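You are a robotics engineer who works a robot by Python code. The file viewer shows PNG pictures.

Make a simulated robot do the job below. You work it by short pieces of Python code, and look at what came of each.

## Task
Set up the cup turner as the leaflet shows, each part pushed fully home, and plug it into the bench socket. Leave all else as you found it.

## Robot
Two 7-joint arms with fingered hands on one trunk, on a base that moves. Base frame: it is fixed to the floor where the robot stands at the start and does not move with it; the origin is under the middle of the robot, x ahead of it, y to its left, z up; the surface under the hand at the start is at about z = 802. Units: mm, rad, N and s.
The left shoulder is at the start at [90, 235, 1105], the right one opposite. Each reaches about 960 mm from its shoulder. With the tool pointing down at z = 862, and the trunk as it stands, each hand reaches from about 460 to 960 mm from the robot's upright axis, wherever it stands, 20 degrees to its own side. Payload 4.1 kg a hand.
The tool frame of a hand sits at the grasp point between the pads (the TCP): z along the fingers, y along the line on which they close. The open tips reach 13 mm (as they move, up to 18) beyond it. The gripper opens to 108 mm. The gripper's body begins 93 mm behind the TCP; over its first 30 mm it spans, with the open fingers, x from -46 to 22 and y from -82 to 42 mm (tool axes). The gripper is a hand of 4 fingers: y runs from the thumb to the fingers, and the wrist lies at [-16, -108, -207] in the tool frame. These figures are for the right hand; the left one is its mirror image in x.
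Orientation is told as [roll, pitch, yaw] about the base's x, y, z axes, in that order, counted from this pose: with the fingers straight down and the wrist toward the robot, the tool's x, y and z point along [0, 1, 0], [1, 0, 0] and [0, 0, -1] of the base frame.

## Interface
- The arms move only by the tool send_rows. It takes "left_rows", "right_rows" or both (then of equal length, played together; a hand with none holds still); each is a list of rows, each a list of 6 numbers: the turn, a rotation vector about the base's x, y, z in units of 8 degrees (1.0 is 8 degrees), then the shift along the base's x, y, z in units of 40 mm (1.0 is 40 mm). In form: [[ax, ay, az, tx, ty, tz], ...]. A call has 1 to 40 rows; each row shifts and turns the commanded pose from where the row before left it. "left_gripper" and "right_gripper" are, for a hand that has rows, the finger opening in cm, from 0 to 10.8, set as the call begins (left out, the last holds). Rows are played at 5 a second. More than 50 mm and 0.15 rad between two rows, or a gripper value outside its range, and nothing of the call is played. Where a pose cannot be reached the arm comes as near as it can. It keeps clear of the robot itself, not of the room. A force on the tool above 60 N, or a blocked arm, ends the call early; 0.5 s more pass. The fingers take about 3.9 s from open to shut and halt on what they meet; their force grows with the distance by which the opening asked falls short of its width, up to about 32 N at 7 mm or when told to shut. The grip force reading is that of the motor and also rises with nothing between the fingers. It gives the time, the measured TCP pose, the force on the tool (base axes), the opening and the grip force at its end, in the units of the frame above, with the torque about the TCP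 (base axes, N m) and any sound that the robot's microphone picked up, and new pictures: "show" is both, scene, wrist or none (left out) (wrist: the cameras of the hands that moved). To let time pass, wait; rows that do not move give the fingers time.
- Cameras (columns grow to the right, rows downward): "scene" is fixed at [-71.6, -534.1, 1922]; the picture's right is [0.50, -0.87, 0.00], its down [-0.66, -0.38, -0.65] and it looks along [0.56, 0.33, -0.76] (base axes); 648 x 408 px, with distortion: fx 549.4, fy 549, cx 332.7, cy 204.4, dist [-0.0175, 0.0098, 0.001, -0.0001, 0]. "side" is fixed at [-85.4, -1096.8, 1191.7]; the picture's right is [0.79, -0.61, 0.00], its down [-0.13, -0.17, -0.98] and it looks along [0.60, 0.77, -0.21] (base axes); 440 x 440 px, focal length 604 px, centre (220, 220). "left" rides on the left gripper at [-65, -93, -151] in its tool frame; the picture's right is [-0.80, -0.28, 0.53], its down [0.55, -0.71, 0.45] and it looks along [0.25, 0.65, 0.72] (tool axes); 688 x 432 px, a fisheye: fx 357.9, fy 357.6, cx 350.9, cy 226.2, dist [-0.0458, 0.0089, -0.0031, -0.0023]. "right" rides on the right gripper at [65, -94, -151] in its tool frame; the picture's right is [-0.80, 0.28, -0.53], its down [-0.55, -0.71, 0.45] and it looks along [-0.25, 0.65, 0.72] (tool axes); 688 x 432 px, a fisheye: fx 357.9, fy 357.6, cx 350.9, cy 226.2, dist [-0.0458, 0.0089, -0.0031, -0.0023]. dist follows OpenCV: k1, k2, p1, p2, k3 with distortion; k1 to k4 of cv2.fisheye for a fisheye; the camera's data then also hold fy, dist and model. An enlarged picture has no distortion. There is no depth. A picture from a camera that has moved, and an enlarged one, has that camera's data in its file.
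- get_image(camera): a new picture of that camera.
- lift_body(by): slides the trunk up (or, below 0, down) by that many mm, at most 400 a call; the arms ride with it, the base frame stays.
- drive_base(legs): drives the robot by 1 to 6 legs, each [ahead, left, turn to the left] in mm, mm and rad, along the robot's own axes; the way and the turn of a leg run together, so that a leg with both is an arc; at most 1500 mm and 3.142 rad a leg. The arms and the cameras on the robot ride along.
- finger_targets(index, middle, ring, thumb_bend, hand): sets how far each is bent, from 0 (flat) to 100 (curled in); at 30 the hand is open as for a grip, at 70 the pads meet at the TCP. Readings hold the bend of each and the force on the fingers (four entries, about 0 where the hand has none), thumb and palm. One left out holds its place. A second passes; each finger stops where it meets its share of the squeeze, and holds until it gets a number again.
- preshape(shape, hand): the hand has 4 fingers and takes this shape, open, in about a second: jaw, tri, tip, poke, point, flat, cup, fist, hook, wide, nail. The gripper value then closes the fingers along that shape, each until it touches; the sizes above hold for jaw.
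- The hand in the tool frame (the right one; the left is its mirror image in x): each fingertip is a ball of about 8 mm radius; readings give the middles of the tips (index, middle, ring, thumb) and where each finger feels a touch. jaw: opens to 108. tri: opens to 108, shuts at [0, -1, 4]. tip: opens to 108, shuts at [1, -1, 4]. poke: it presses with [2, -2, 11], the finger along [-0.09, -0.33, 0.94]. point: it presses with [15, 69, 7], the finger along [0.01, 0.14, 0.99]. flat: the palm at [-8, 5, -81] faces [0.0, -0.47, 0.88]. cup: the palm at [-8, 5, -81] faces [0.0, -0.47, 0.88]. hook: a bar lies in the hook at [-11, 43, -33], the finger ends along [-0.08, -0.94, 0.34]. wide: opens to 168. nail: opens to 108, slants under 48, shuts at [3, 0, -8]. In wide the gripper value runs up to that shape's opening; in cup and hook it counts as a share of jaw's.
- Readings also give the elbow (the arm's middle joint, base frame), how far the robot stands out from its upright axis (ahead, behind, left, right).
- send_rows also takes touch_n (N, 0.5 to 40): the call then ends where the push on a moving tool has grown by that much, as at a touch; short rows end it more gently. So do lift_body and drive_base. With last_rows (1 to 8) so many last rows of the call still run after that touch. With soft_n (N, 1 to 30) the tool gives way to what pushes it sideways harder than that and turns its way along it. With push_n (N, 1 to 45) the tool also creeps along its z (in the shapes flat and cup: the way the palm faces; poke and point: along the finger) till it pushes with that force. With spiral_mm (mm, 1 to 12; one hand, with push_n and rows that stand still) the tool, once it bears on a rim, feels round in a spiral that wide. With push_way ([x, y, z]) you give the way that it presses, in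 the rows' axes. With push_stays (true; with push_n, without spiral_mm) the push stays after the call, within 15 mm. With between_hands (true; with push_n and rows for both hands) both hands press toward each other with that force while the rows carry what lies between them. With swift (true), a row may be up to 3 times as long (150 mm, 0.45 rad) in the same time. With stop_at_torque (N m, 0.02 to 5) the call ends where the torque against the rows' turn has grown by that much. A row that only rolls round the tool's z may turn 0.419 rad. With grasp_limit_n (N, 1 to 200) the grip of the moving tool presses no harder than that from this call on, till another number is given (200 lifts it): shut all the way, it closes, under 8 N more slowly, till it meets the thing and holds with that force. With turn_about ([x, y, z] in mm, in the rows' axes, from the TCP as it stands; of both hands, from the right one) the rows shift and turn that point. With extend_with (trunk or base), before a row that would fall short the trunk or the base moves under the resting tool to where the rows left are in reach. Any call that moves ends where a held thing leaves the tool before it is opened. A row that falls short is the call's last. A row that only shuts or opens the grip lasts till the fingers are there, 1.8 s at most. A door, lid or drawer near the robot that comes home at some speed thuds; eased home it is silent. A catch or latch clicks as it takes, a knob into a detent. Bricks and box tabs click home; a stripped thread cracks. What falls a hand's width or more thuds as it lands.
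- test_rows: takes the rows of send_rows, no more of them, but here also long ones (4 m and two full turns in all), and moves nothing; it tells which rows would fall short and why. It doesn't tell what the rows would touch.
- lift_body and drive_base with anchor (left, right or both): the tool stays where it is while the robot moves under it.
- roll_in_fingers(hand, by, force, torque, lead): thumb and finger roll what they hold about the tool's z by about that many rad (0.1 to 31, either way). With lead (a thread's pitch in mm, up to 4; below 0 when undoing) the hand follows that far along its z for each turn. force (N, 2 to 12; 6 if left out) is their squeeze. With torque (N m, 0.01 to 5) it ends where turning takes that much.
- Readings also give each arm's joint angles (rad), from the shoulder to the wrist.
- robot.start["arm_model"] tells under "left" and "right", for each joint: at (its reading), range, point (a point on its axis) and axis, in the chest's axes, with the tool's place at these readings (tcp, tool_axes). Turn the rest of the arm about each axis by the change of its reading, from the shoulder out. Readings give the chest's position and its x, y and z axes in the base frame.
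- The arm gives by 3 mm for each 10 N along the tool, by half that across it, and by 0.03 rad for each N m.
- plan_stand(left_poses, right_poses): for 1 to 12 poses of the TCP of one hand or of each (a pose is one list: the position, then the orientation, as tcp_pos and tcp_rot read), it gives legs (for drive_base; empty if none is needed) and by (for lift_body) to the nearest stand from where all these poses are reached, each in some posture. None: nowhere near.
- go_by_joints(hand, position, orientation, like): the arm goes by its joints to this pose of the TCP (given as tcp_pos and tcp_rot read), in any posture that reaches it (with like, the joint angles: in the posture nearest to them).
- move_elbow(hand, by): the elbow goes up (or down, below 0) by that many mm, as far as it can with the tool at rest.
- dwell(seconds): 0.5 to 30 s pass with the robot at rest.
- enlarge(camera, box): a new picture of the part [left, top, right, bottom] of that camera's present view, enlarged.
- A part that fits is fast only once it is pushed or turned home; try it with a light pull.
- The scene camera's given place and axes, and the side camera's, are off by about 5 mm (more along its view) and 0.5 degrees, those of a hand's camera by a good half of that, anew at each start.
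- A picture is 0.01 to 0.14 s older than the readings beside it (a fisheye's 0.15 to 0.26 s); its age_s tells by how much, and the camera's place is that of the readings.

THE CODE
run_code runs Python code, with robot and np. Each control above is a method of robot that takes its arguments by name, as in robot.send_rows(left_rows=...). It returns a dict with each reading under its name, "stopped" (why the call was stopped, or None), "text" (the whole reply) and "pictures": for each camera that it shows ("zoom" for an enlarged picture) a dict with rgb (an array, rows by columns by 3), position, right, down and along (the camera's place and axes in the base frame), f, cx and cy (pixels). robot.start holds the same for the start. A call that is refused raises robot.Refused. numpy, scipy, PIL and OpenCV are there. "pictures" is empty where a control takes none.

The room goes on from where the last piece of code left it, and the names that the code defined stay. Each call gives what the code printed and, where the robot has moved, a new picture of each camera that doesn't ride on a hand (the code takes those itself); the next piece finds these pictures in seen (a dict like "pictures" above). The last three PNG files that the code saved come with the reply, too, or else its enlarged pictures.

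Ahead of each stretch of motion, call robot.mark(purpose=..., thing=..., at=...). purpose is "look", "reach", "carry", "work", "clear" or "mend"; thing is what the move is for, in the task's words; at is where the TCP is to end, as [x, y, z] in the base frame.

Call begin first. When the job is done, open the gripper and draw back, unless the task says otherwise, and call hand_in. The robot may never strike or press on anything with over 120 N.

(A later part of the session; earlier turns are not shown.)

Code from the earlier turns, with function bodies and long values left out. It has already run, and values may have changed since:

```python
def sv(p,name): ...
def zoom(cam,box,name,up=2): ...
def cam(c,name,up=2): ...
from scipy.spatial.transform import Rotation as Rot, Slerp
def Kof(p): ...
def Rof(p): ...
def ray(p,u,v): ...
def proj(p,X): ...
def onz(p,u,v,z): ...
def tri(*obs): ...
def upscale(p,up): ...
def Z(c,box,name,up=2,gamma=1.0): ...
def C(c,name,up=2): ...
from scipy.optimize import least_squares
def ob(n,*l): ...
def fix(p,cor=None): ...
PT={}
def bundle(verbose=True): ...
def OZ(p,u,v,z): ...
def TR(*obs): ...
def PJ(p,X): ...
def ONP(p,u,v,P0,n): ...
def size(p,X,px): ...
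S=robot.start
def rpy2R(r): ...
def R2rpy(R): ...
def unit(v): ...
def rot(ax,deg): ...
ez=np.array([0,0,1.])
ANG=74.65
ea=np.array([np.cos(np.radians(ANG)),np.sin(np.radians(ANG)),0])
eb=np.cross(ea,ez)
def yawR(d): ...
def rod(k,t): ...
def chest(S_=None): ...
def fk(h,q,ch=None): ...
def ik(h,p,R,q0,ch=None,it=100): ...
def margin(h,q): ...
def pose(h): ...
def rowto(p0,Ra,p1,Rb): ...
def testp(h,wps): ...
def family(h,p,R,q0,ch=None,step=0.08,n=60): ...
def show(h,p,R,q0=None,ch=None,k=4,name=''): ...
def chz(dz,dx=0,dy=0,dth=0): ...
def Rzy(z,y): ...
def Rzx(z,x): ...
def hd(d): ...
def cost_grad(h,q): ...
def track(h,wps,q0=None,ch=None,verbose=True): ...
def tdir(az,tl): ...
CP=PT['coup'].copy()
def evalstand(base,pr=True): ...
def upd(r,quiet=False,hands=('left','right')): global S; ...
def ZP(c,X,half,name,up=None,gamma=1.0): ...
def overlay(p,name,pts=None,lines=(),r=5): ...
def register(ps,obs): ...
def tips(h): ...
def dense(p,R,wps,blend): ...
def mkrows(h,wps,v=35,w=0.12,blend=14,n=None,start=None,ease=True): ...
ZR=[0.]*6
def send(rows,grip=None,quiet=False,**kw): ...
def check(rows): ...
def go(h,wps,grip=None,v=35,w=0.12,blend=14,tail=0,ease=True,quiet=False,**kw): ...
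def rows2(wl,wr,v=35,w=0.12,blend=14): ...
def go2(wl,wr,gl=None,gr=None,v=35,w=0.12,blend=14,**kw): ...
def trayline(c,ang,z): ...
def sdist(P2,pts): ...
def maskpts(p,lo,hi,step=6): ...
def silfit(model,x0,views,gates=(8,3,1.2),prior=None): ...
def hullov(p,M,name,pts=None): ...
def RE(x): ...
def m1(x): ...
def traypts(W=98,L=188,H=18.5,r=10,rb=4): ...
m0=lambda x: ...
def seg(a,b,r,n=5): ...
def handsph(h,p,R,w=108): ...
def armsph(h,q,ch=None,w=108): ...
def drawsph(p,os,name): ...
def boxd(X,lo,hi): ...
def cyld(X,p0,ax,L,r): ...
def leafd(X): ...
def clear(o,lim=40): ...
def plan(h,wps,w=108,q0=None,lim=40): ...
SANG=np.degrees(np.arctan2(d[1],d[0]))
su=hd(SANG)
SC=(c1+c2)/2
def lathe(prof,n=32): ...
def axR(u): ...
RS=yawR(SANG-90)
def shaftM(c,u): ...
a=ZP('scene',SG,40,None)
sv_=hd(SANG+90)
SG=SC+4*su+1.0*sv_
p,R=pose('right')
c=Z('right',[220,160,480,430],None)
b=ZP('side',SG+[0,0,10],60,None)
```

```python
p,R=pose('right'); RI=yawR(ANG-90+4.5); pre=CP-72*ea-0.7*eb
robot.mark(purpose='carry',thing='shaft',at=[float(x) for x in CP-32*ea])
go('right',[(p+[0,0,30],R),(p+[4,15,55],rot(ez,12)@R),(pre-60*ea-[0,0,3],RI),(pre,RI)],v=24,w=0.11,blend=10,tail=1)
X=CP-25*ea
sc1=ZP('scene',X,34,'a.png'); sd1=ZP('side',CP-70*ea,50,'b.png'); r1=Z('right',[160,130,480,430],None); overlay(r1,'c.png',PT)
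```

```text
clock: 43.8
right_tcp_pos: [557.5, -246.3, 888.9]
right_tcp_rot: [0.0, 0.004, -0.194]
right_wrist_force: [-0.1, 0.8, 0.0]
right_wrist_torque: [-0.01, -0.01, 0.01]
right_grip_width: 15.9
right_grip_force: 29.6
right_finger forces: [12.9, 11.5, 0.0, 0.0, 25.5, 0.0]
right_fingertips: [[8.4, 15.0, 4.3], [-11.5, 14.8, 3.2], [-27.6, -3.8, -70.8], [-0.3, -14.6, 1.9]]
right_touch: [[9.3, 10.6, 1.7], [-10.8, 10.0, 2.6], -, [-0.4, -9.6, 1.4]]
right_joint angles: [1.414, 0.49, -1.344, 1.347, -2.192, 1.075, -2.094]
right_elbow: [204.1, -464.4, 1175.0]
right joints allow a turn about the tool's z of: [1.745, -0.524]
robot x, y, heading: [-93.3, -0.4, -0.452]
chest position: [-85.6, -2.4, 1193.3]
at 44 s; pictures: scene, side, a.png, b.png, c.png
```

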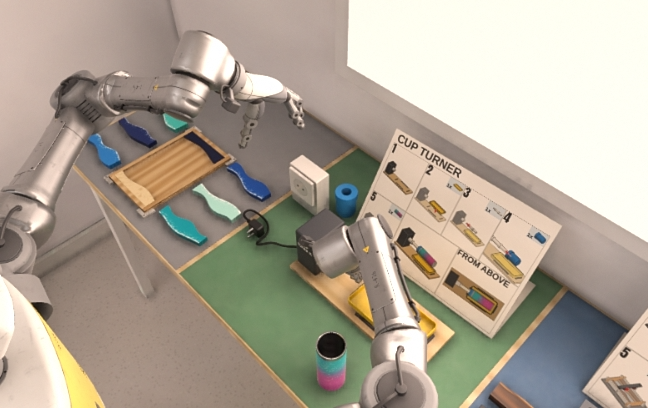

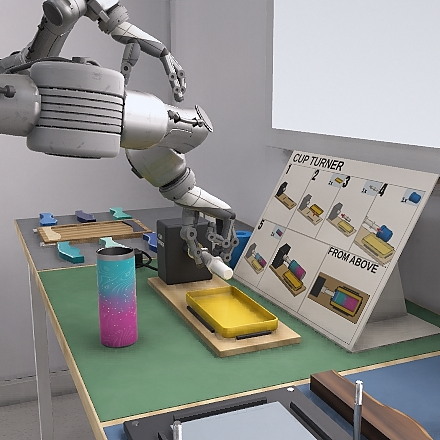

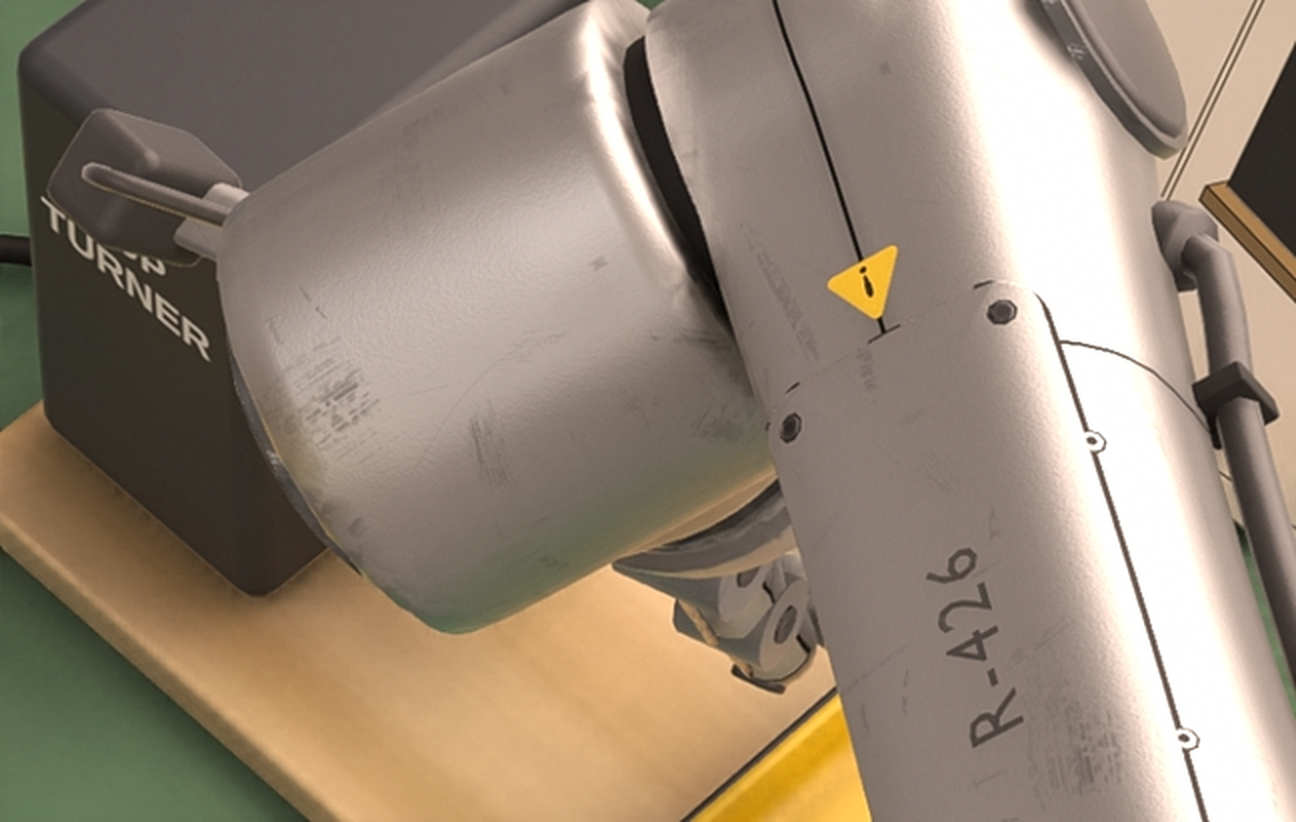

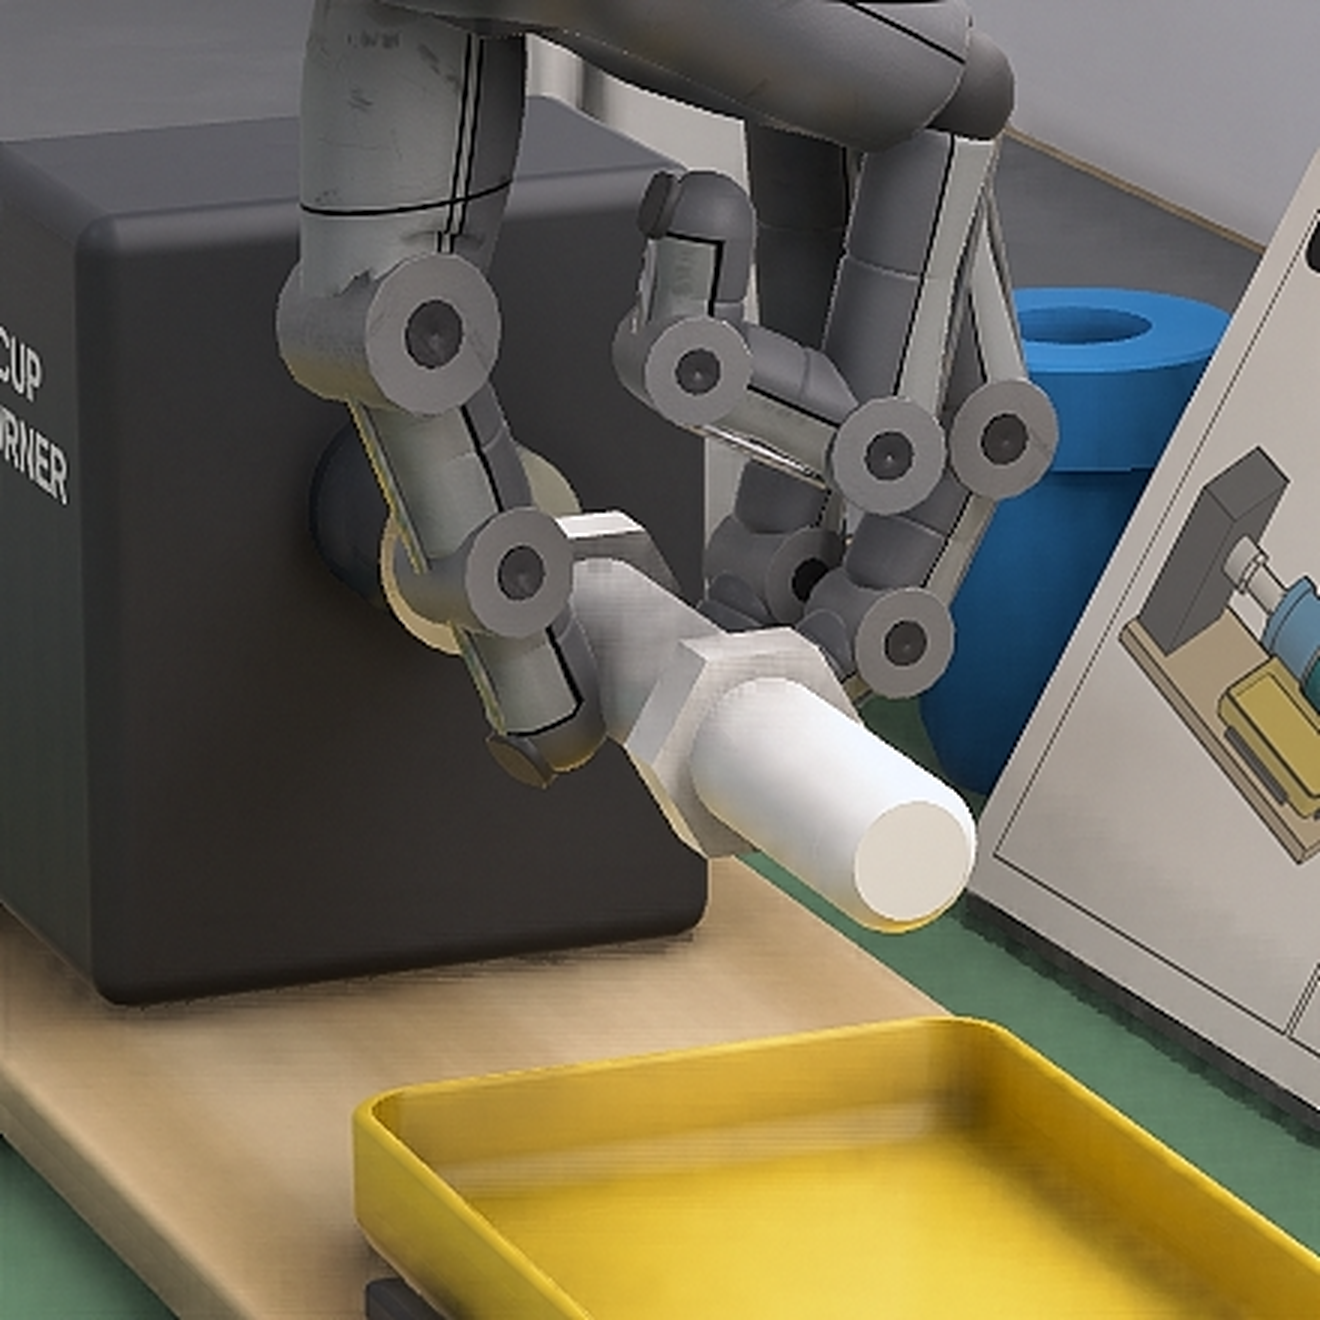

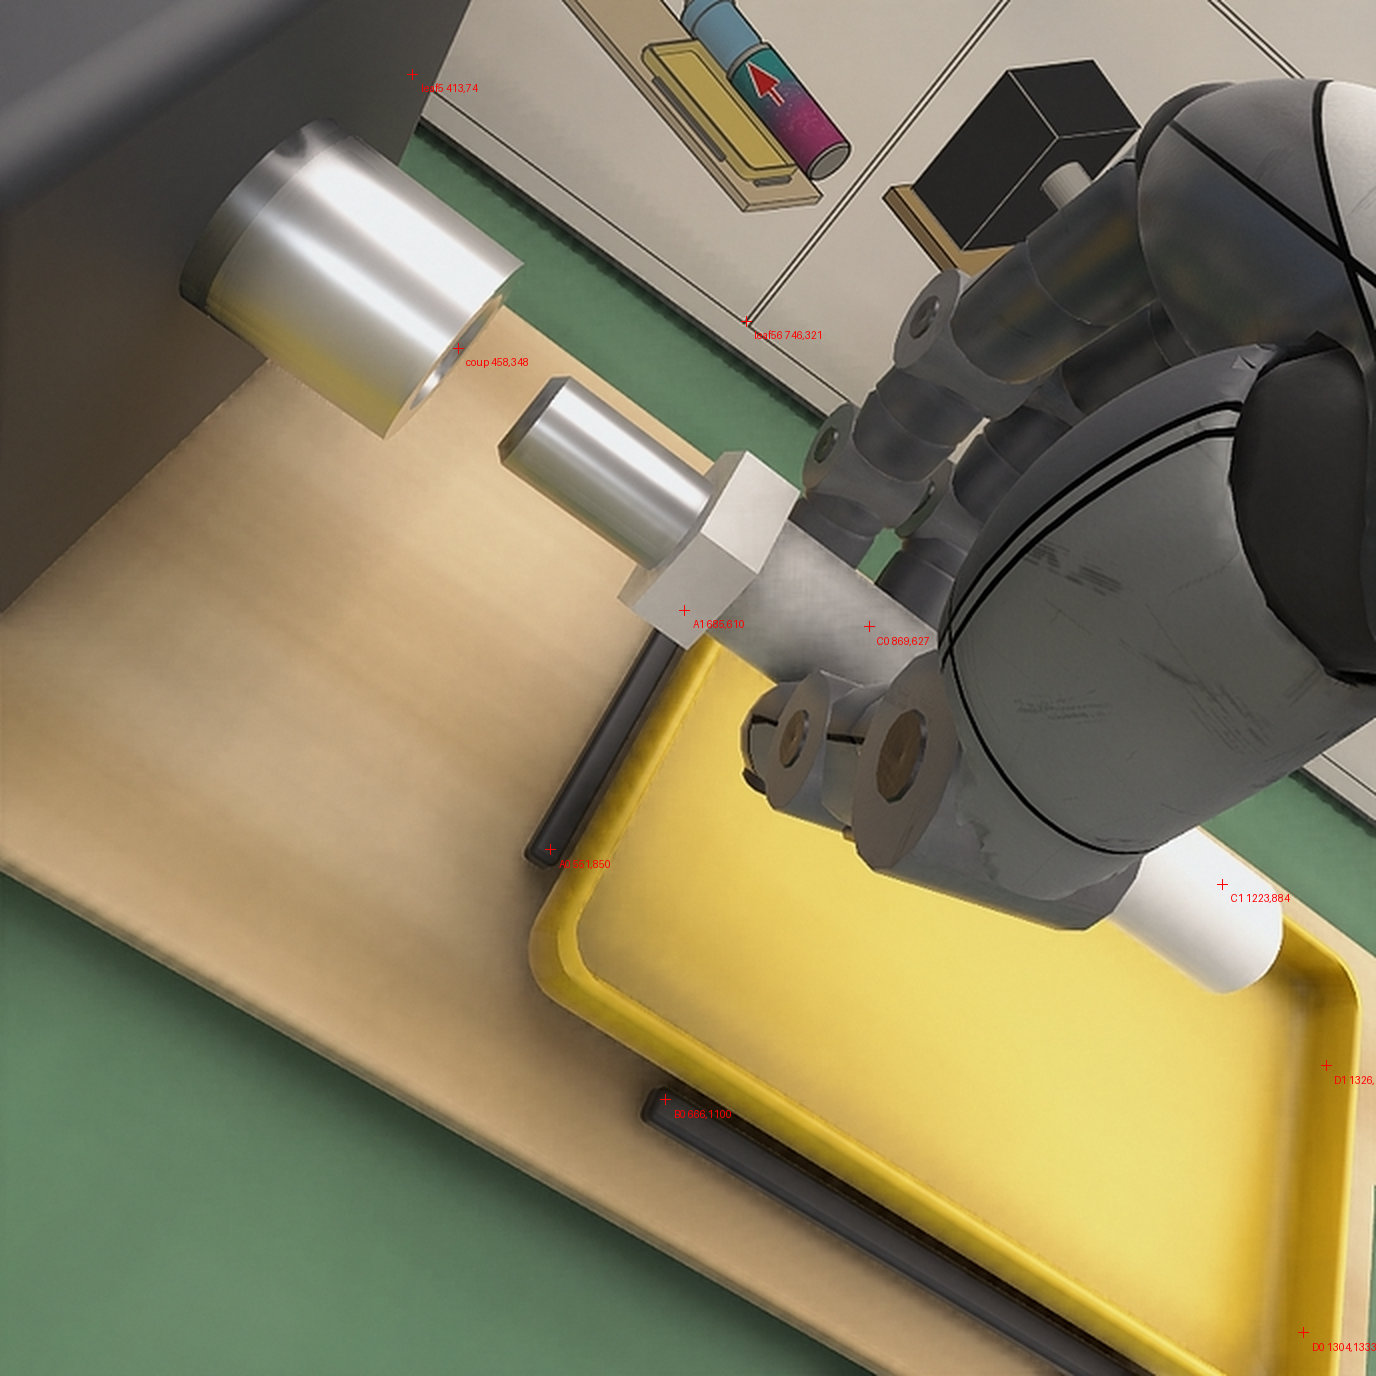

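```python
register([r1],[(r1,'coup',456,352),(r1,'A0',543,849),(r1,'B0',665,1101),(r1,'leaf56',748,324)])
BF=np.c_[ea,-eb,ez]  # axis frame: x along the shaft toward the motor
def bodyT(x,L,org): return np.array(L,float)@(BF@RE(x[3:6])).T+org+x[0]*ea+x[1]*eb+x[2]*ez
def ptfit(obs,x0,org,prior=None):
    rs=[ray(fix(p),u,v) for p,L,u,v in obs]
    def f(x): return np.r_[np.ravel([np.cross(bodyT(x,o[1],org)-r[0],r[1]) for o,r in zip(obs,rs)]),prior(x) if prior else []]
    s=least_squares(f,np.array(x0,float),loss='soft_l1',f_scale=0.5); print('res',np.linalg.norm(s.fun[:3*len(obs)].reshape(-1,3),axis=1).round(1)); return s.x
hx=lambda s,k:[s,15.7*np.cos(np.radians(60*k)),15.7*np.sin(np.radians(60*k))]
o=[(r1,hx(36.1,2),746,451),(r1,hx(25.8,2),801,490),(r1,hx(36.1,1),701,530),(r1,hx(25.8,1),758,571),(r1,hx(36.1,0),627,604),(r1,hx(25.8,0),688,649),(r1,[61.6,0,0],536,419),
   (sd1,[-85.4,0,0],912,860),(sd1,hx(-36.1,1),707,651),(sd1,hx(-36.1,2),812,641),(sd1,hx(-25.8,1),684,636),(sd1,hx(-25.8,2),789,627),(sd1,hx(-36.1,0),649,764),(sd1,hx(-25.8,0),626,747),(sd1,hx(25.8,2),641,526),(sd1,hx(36.1,2),620,512)]
x=ptfit(o,[-76,0,0,0,0,0],CP); print(x)
TUBE=lathe([(-85.4,8),(-82.5,10.3),(26,10.3)]); PIN=lathe([(36,7.7),(61.6,7.7),(63.4,6)])
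x2=silfit(lambda y:bodyT(y,TUBE,CP),x,[(r1,[(800,528),(920,620),(715,640),(770,680),(1200,832),(1265,883),(1120,925),(1200,985),(1283,925),(1260,977)]),(sd1,[(640,570),(700,613),(820,698),(940,784),(730,830),(850,917),(976,850),(900,934)])],prior=lambda y:[(y[3]-x[3])*5,(y[0]-x[0])]); print(x2)
for y in (x,x2): t=bodyT(y,[63.4,0,0],CP)-CP; print('tip a,b,z',t@ea,t@eb,t[2])
hullov(r1,[bodyT(x2,TUBE,CP),bodyT(x2,PIN,CP),bodyT([0]*6,lathe([(0,16),(30,16)]),CP)],'c.png')
l1=ZP('left',X,50,None); hullov(l1,[bodyT(x2,TUBE,CP),bodyT(x2,PIN,CP),bodyT([0]*6,lathe([(0,16),(30,16)]),CP)],'a.png')
```

```text
right#3 [ 0.06 -0.14 -0.16] [ 0.85 -0.29 -0.31] res [0.23 0.99 0.48 0.46]
res [0.2 0.4 0.4 0.2 0.5 0.3 0.4 0.4 1.  0.9 0.7 0.4 0.6 0.8 0.4 0.7]
[-76.81  -2.61   1.24   0.15  -1.3    0.35]
fit [(10, 10, 0.32), (8, 8, 0.34)]
[-77.29  -2.92   1.44   0.15  -1.81   0.84]
tip a,b,z -13.428401676634396 -3.0018674618596624 2.6735513392898156
tip a,b,z -13.925411130013556 -3.8500544675624724 3.441284633635746
at 44 s; pictures: c.png, a.png
```

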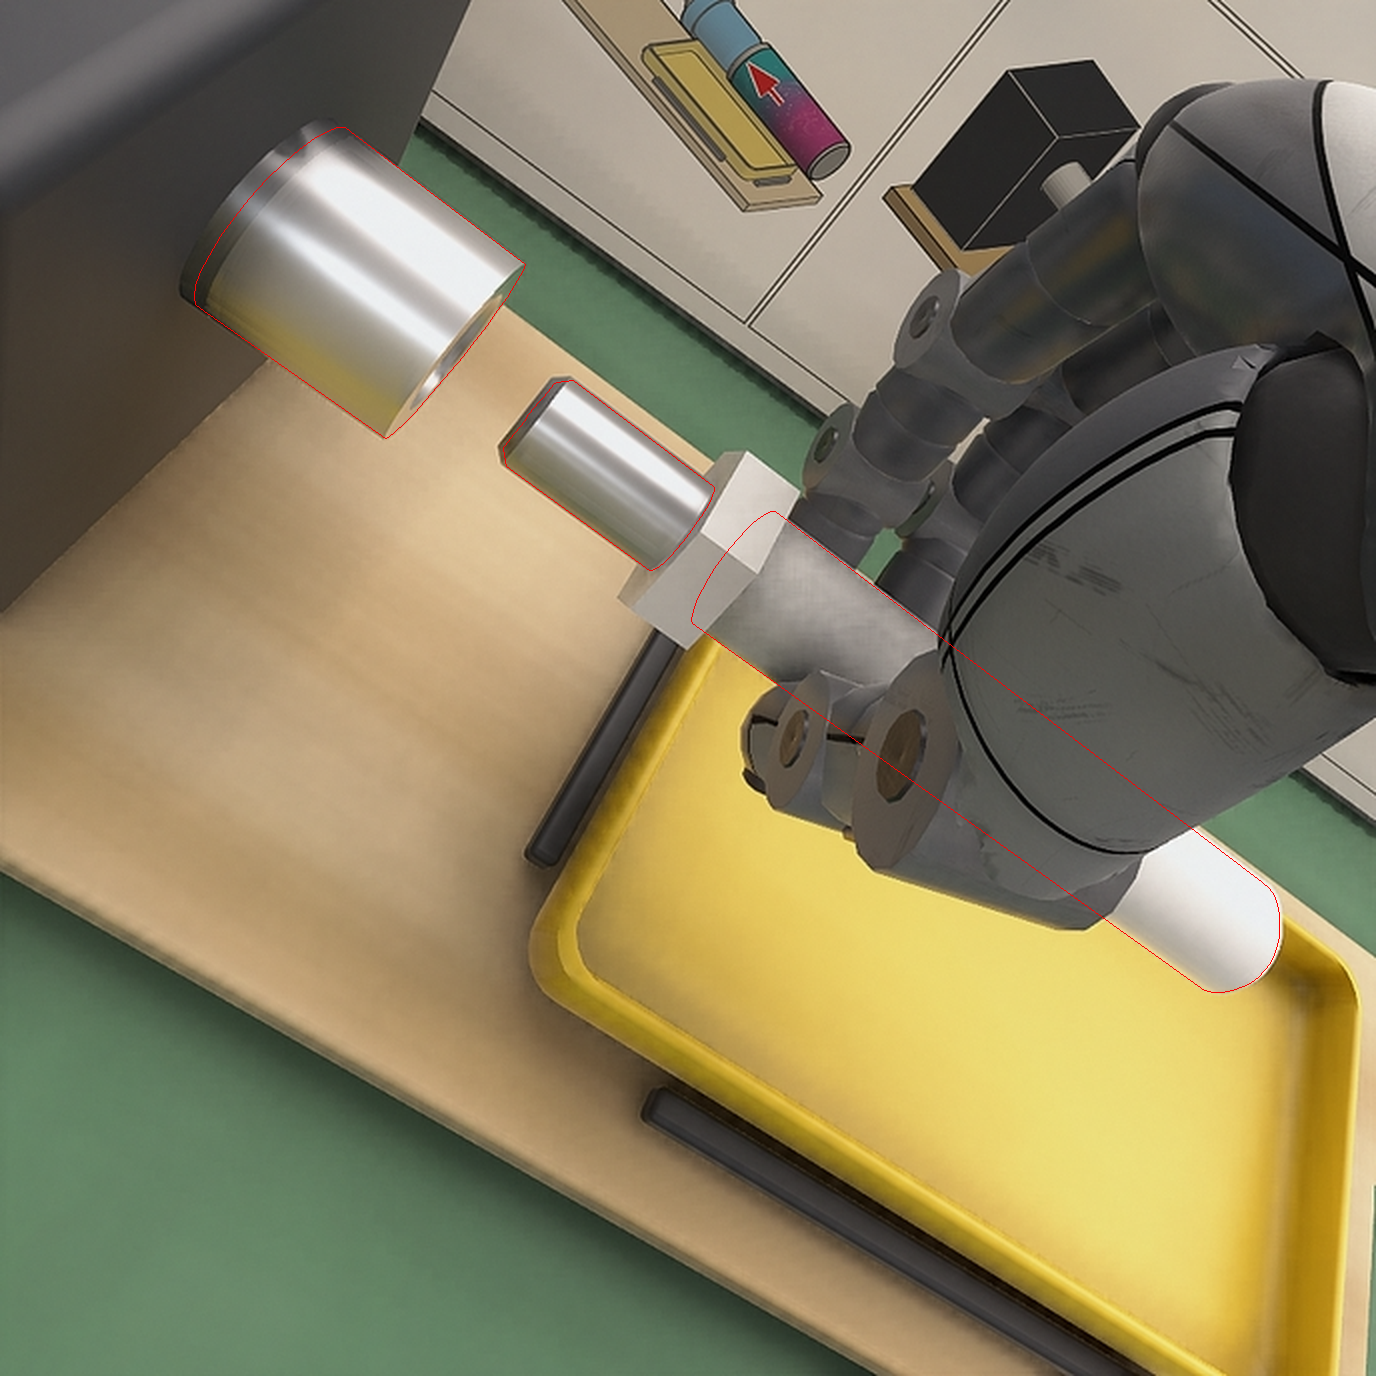

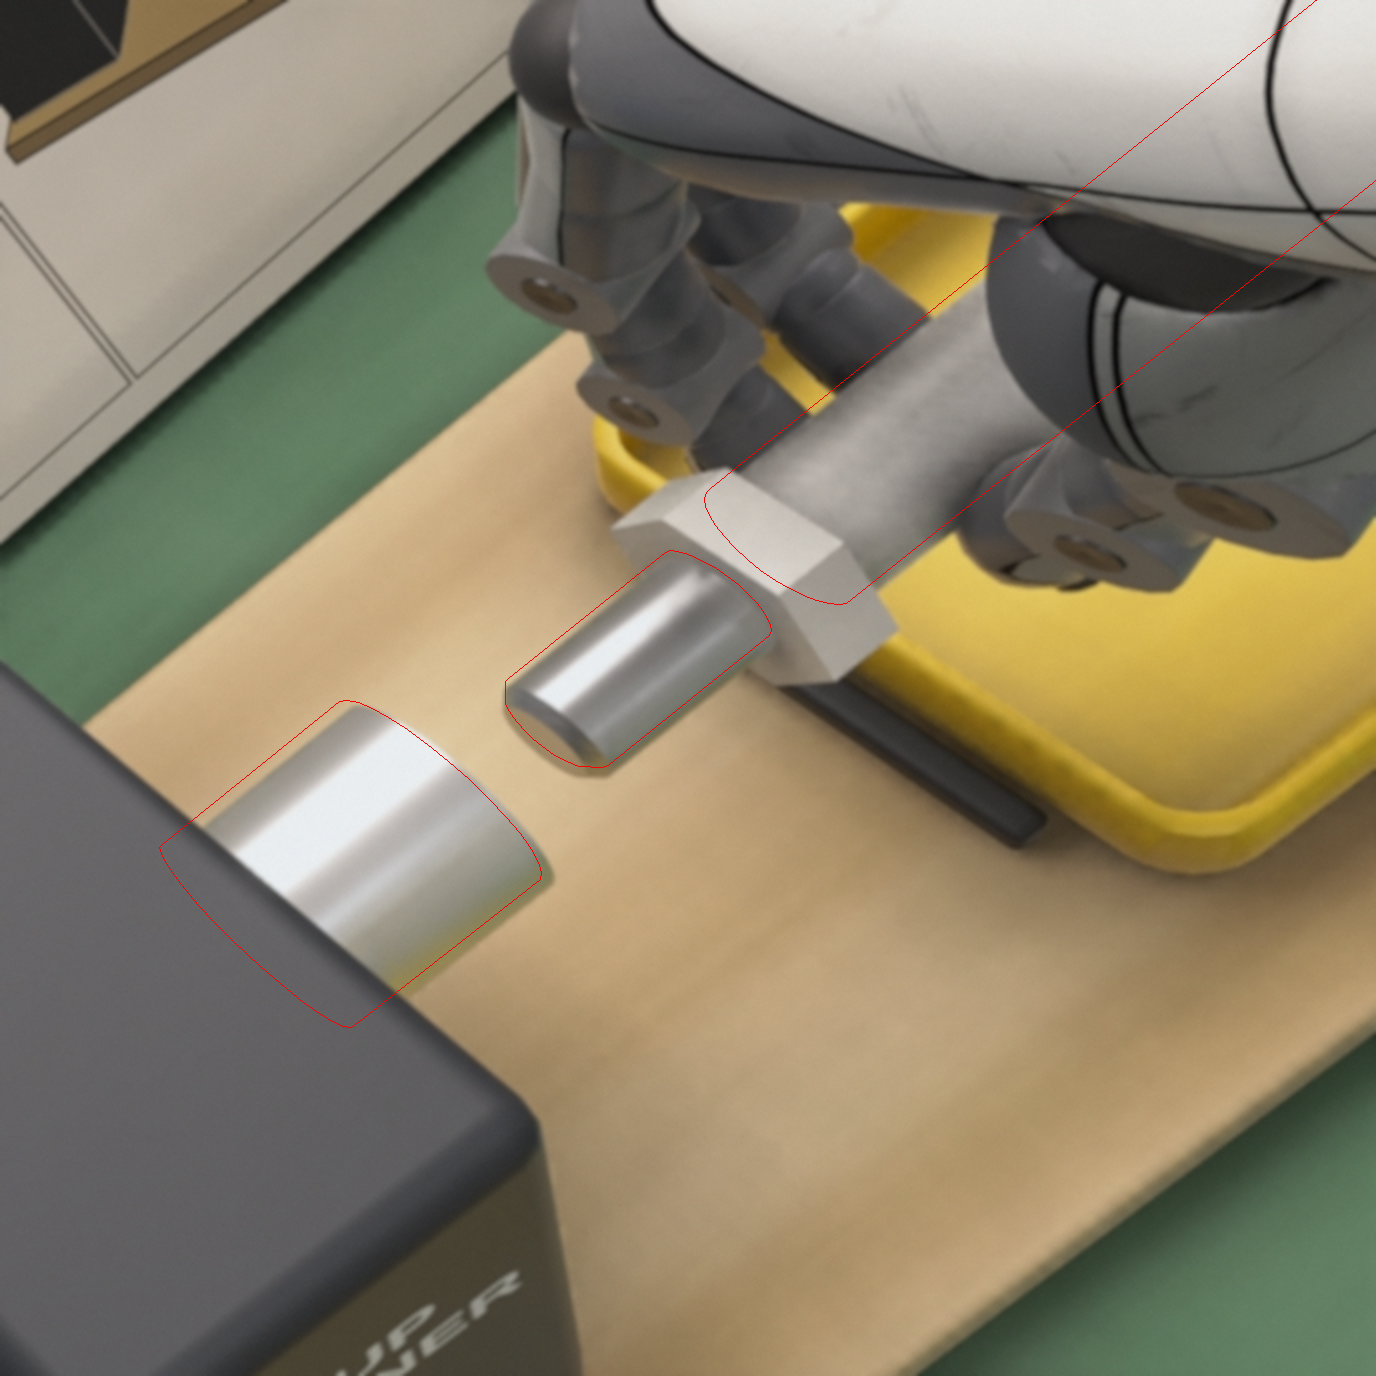

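```python
def aligned(h,x,org,keeproll=True):
    """returns f(s): tool pose that puts the body's origin on the axis at s from org"""
    p,R=pose(h); Rb=BF@RE(x[3:6]); ob_=bodyT(x,[0,0,0],org); u=Rb[:,0]; ax=np.cross(u,ea)
    D=Rot.from_rotvec(unit(ax)*np.arcsin(np.linalg.norm(ax))).as_matrix() if np.linalg.norm(ax)>1e-9 else np.eye(3)
    return lambda s:(org+s*ea+D@(p-ob_),D@R)
def abz(v): v=np.array(v,float); return np.array([v@ea,v@eb,v[2]])
def rep(h='right',r=None):
    print('tcp abz rel coupling',abz(pose(h)[0]-CP),'F abz',abz((r or {}).get(h+'_mean force',S[h+'_wrist_force'])),'T abz',abz(S[h+'_wrist_torque']))
f=aligned('right',np.array([-76.7,-2.6,1.2,0,-1.5,0.5]),CP)
go('right',[f(-71),f(-67)],v=4,blend=1,quiet=True); rep(); print('target',abz(f(-67)[0]-CP))
robot.mark(purpose='work',thing='shaft',at=[float(x) for x in f(-36.1)[0]])
r=go('right',[f(-62),f(-35)],v=3,blend=1,ease=False,touch_n=7); rep(); print('target',abz(f(-36.1)[0]-CP))
r1=Z('right',[220,130,480,400],'c.png'); sd1=ZP('side',CP-50*ea,50,None); overlay(sd1,'b.png',PT); l1=ZP('left',X,50,'a.png')
```

```text
tcp abz rel coupling [-61.36   1.9   -0.95] F abz [-0.14  0.25  0.1 ] T abz [-0.01  0.04 -0.02]
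target [-60.34   0.29  -1.42]
clock: 48.2
right_tcp_pos: [570.8, -208.6, 887.0]
right_tcp_rot: [-0.026, 0.011, -0.21]
right_wrist_force: [1.7, -3.9, 0.8]
right_wrist_torque: [0.0, 0.02, -0.08]
right_grip_width: 16.0
right_grip_force: 29.5
right_finger forces: [12.5, 13.7, 0.0, 0.0, 25.5, 0.0]
right_fingertips: [[8.4, 15.0, 4.3], [-8.5, 15.3, 3.4], [-27.6, -3.8, -70.8], [-0.3, -14.6, 1.9]]
right_touch: [[9.1, 10.4, 2.7], [-7.9, 9.5, 2.8], -, [-0.9, -9.0, 1.0]]
right_joint angles: [1.45, 0.382, -1.354, 1.267, -2.204, 1.122, -2.059]
right_elbow: [230.3, -424.1, 1174.6]
right joints allow a turn about the tool's z of: [1.396, -0.524]
robot x, y, heading: [-93.3, -0.4, -0.454]
chest position: [-85.8, -0.8, 1193.4]
heard: snap
tcp abz rel coupling [-30.12   0.48  -1.95] F abz [-3.31  2.67  0.8 ] T abz [ 0.02 -0.01 -0.08]
target [-29.44   0.29  -1.42]
at 48 s; pictures: scene, side, c.png, b.png, a.png
```

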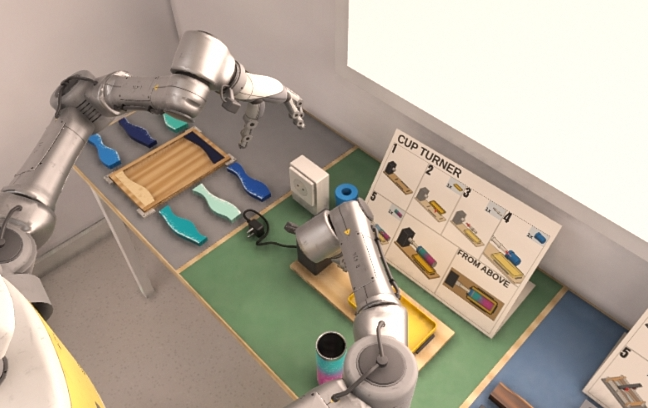

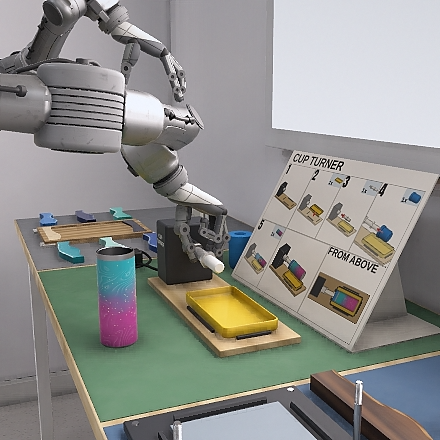

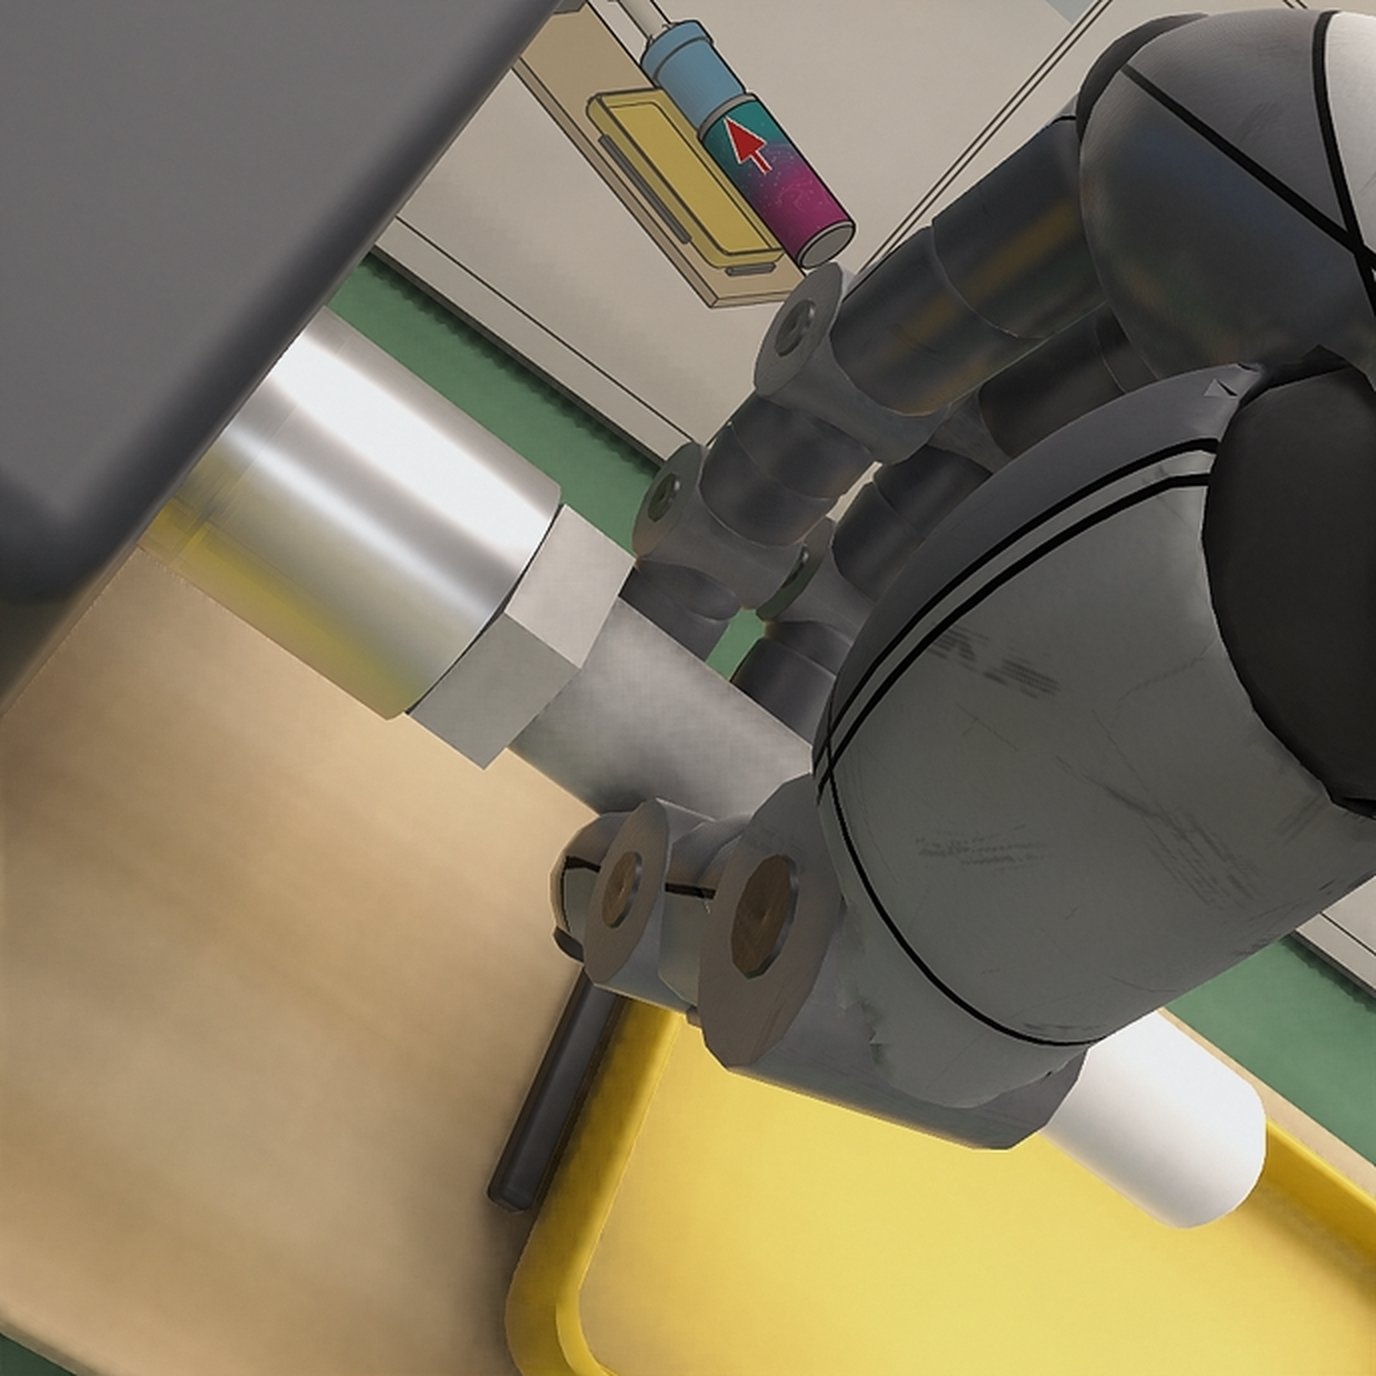

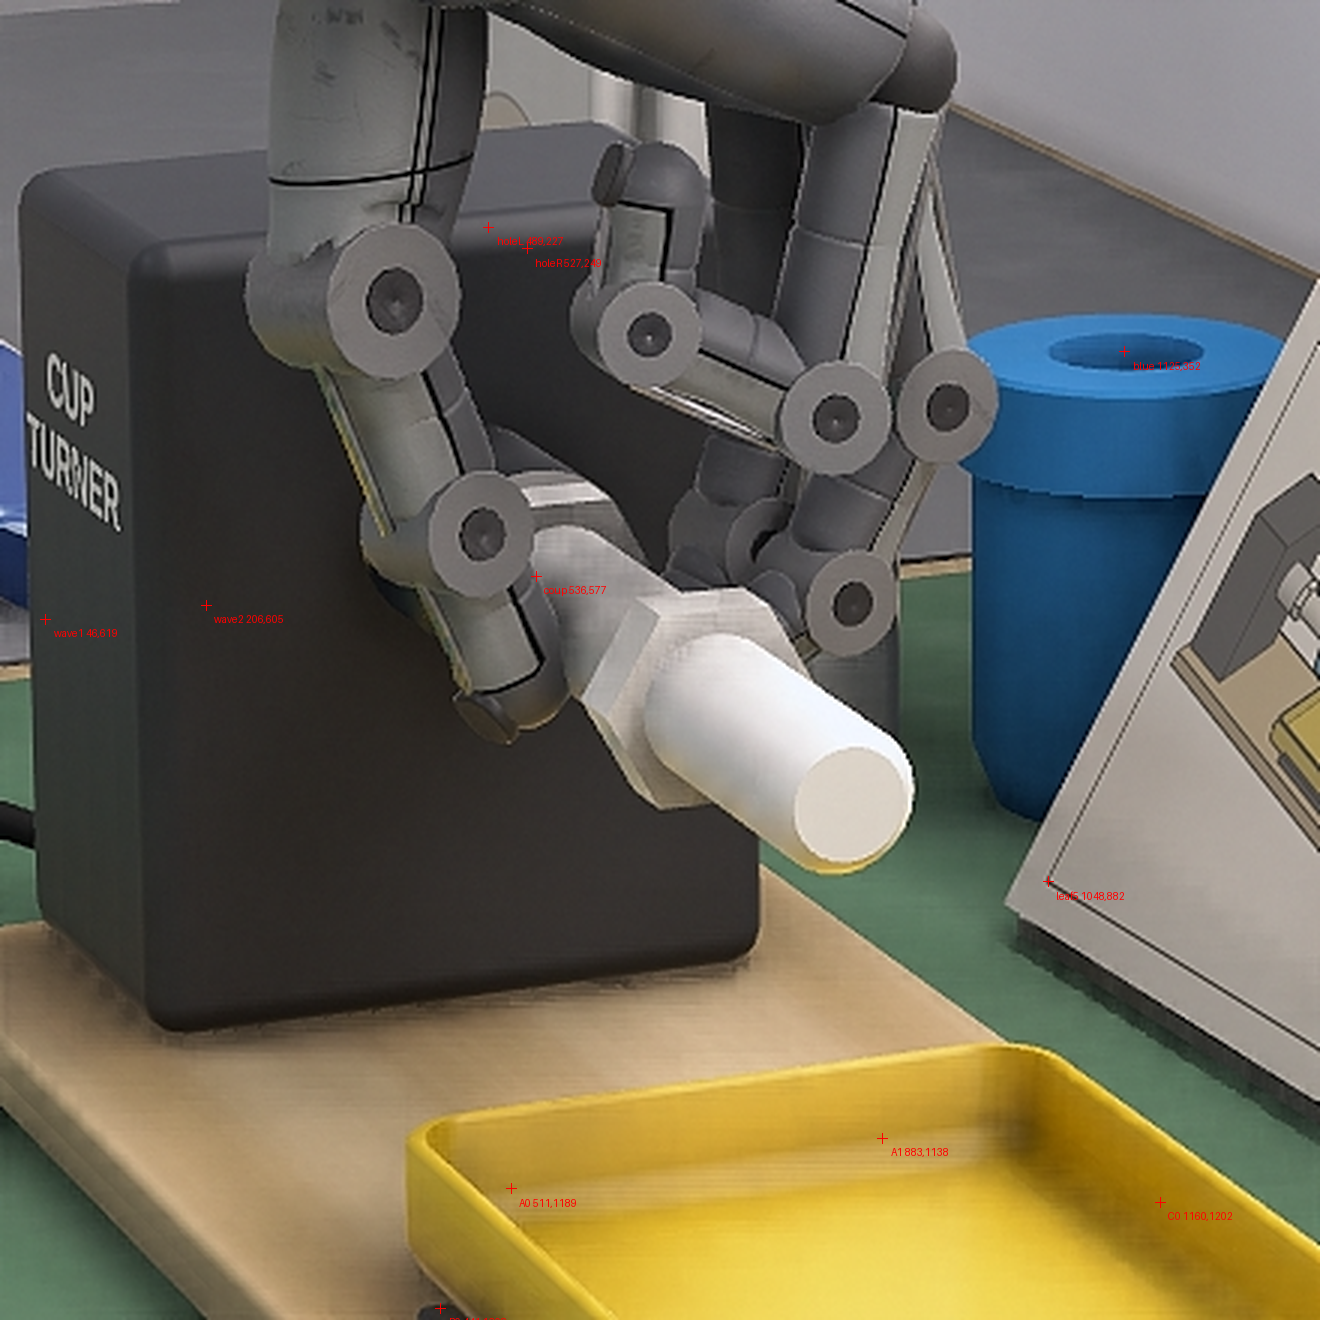

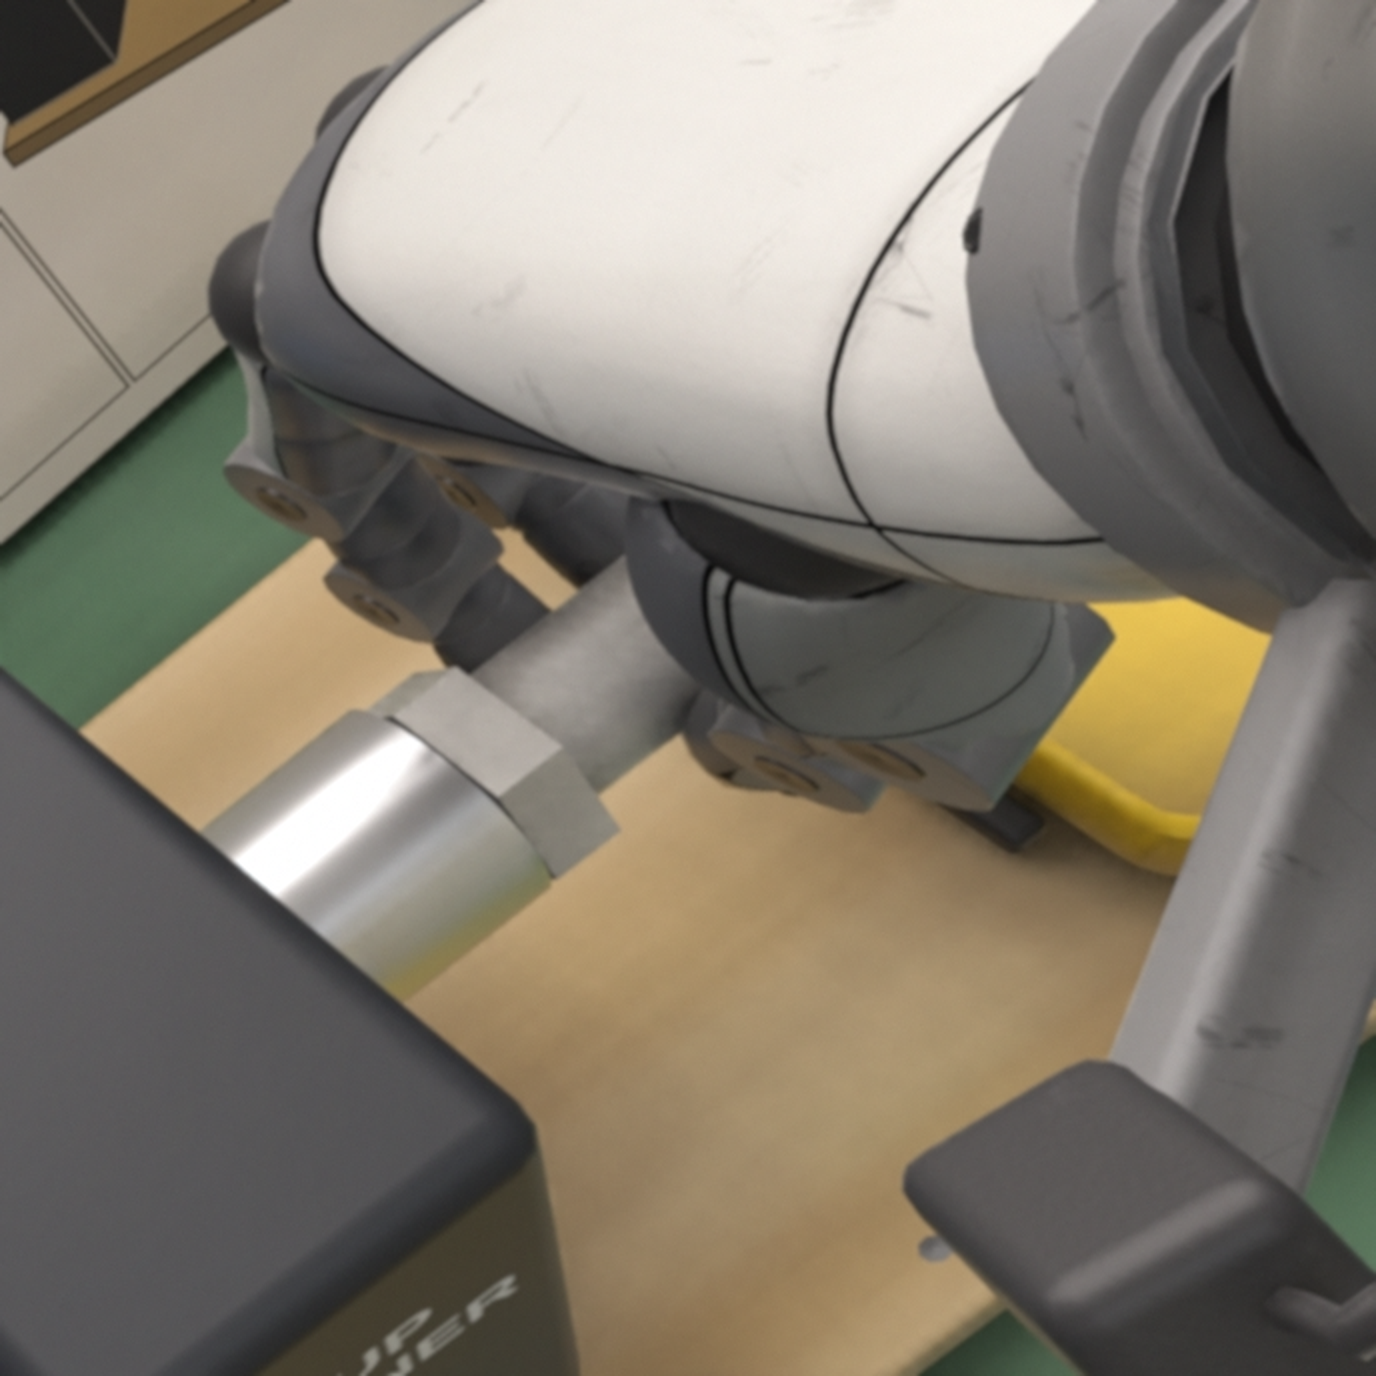

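```python
def sh(v): return [0.,0.,0.]+[float(x)/40 for x in v]
r=send({'right':[sh(1.0*ea+0.15*eb)]*3+[ZR]*2},quiet=True,touch_n=8); rep(r=r); print(r.get('heard'))
l2=ZP('left',X,50,'a.png')
r=send({'right':[sh(-1.5*ea)]*5+[ZR]*2},quiet=True); rep(r=r); print(r.get('heard'),S['right_finger forces'])
l3=ZP('left',X,50,'b.png'); r1=Z('right',[220,130,480,400],'c.png')
```

```text
tcp abz rel coupling [-30.7    0.64  -1.75] F abz [-9.08 -0.08  2.83] T abz [-0.02  0.01  0.  ]
None
tcp abz rel coupling [-30.82   0.98  -0.25] F abz [2.18 2.79 2.17] T abz [-0.01 -0.03 -0.02]
None [13.7, 11.6, 0.1, 0.0, 24.7, 0.0]
at 52 s; pictures: scene, side, a.png, b.png, c.png
```

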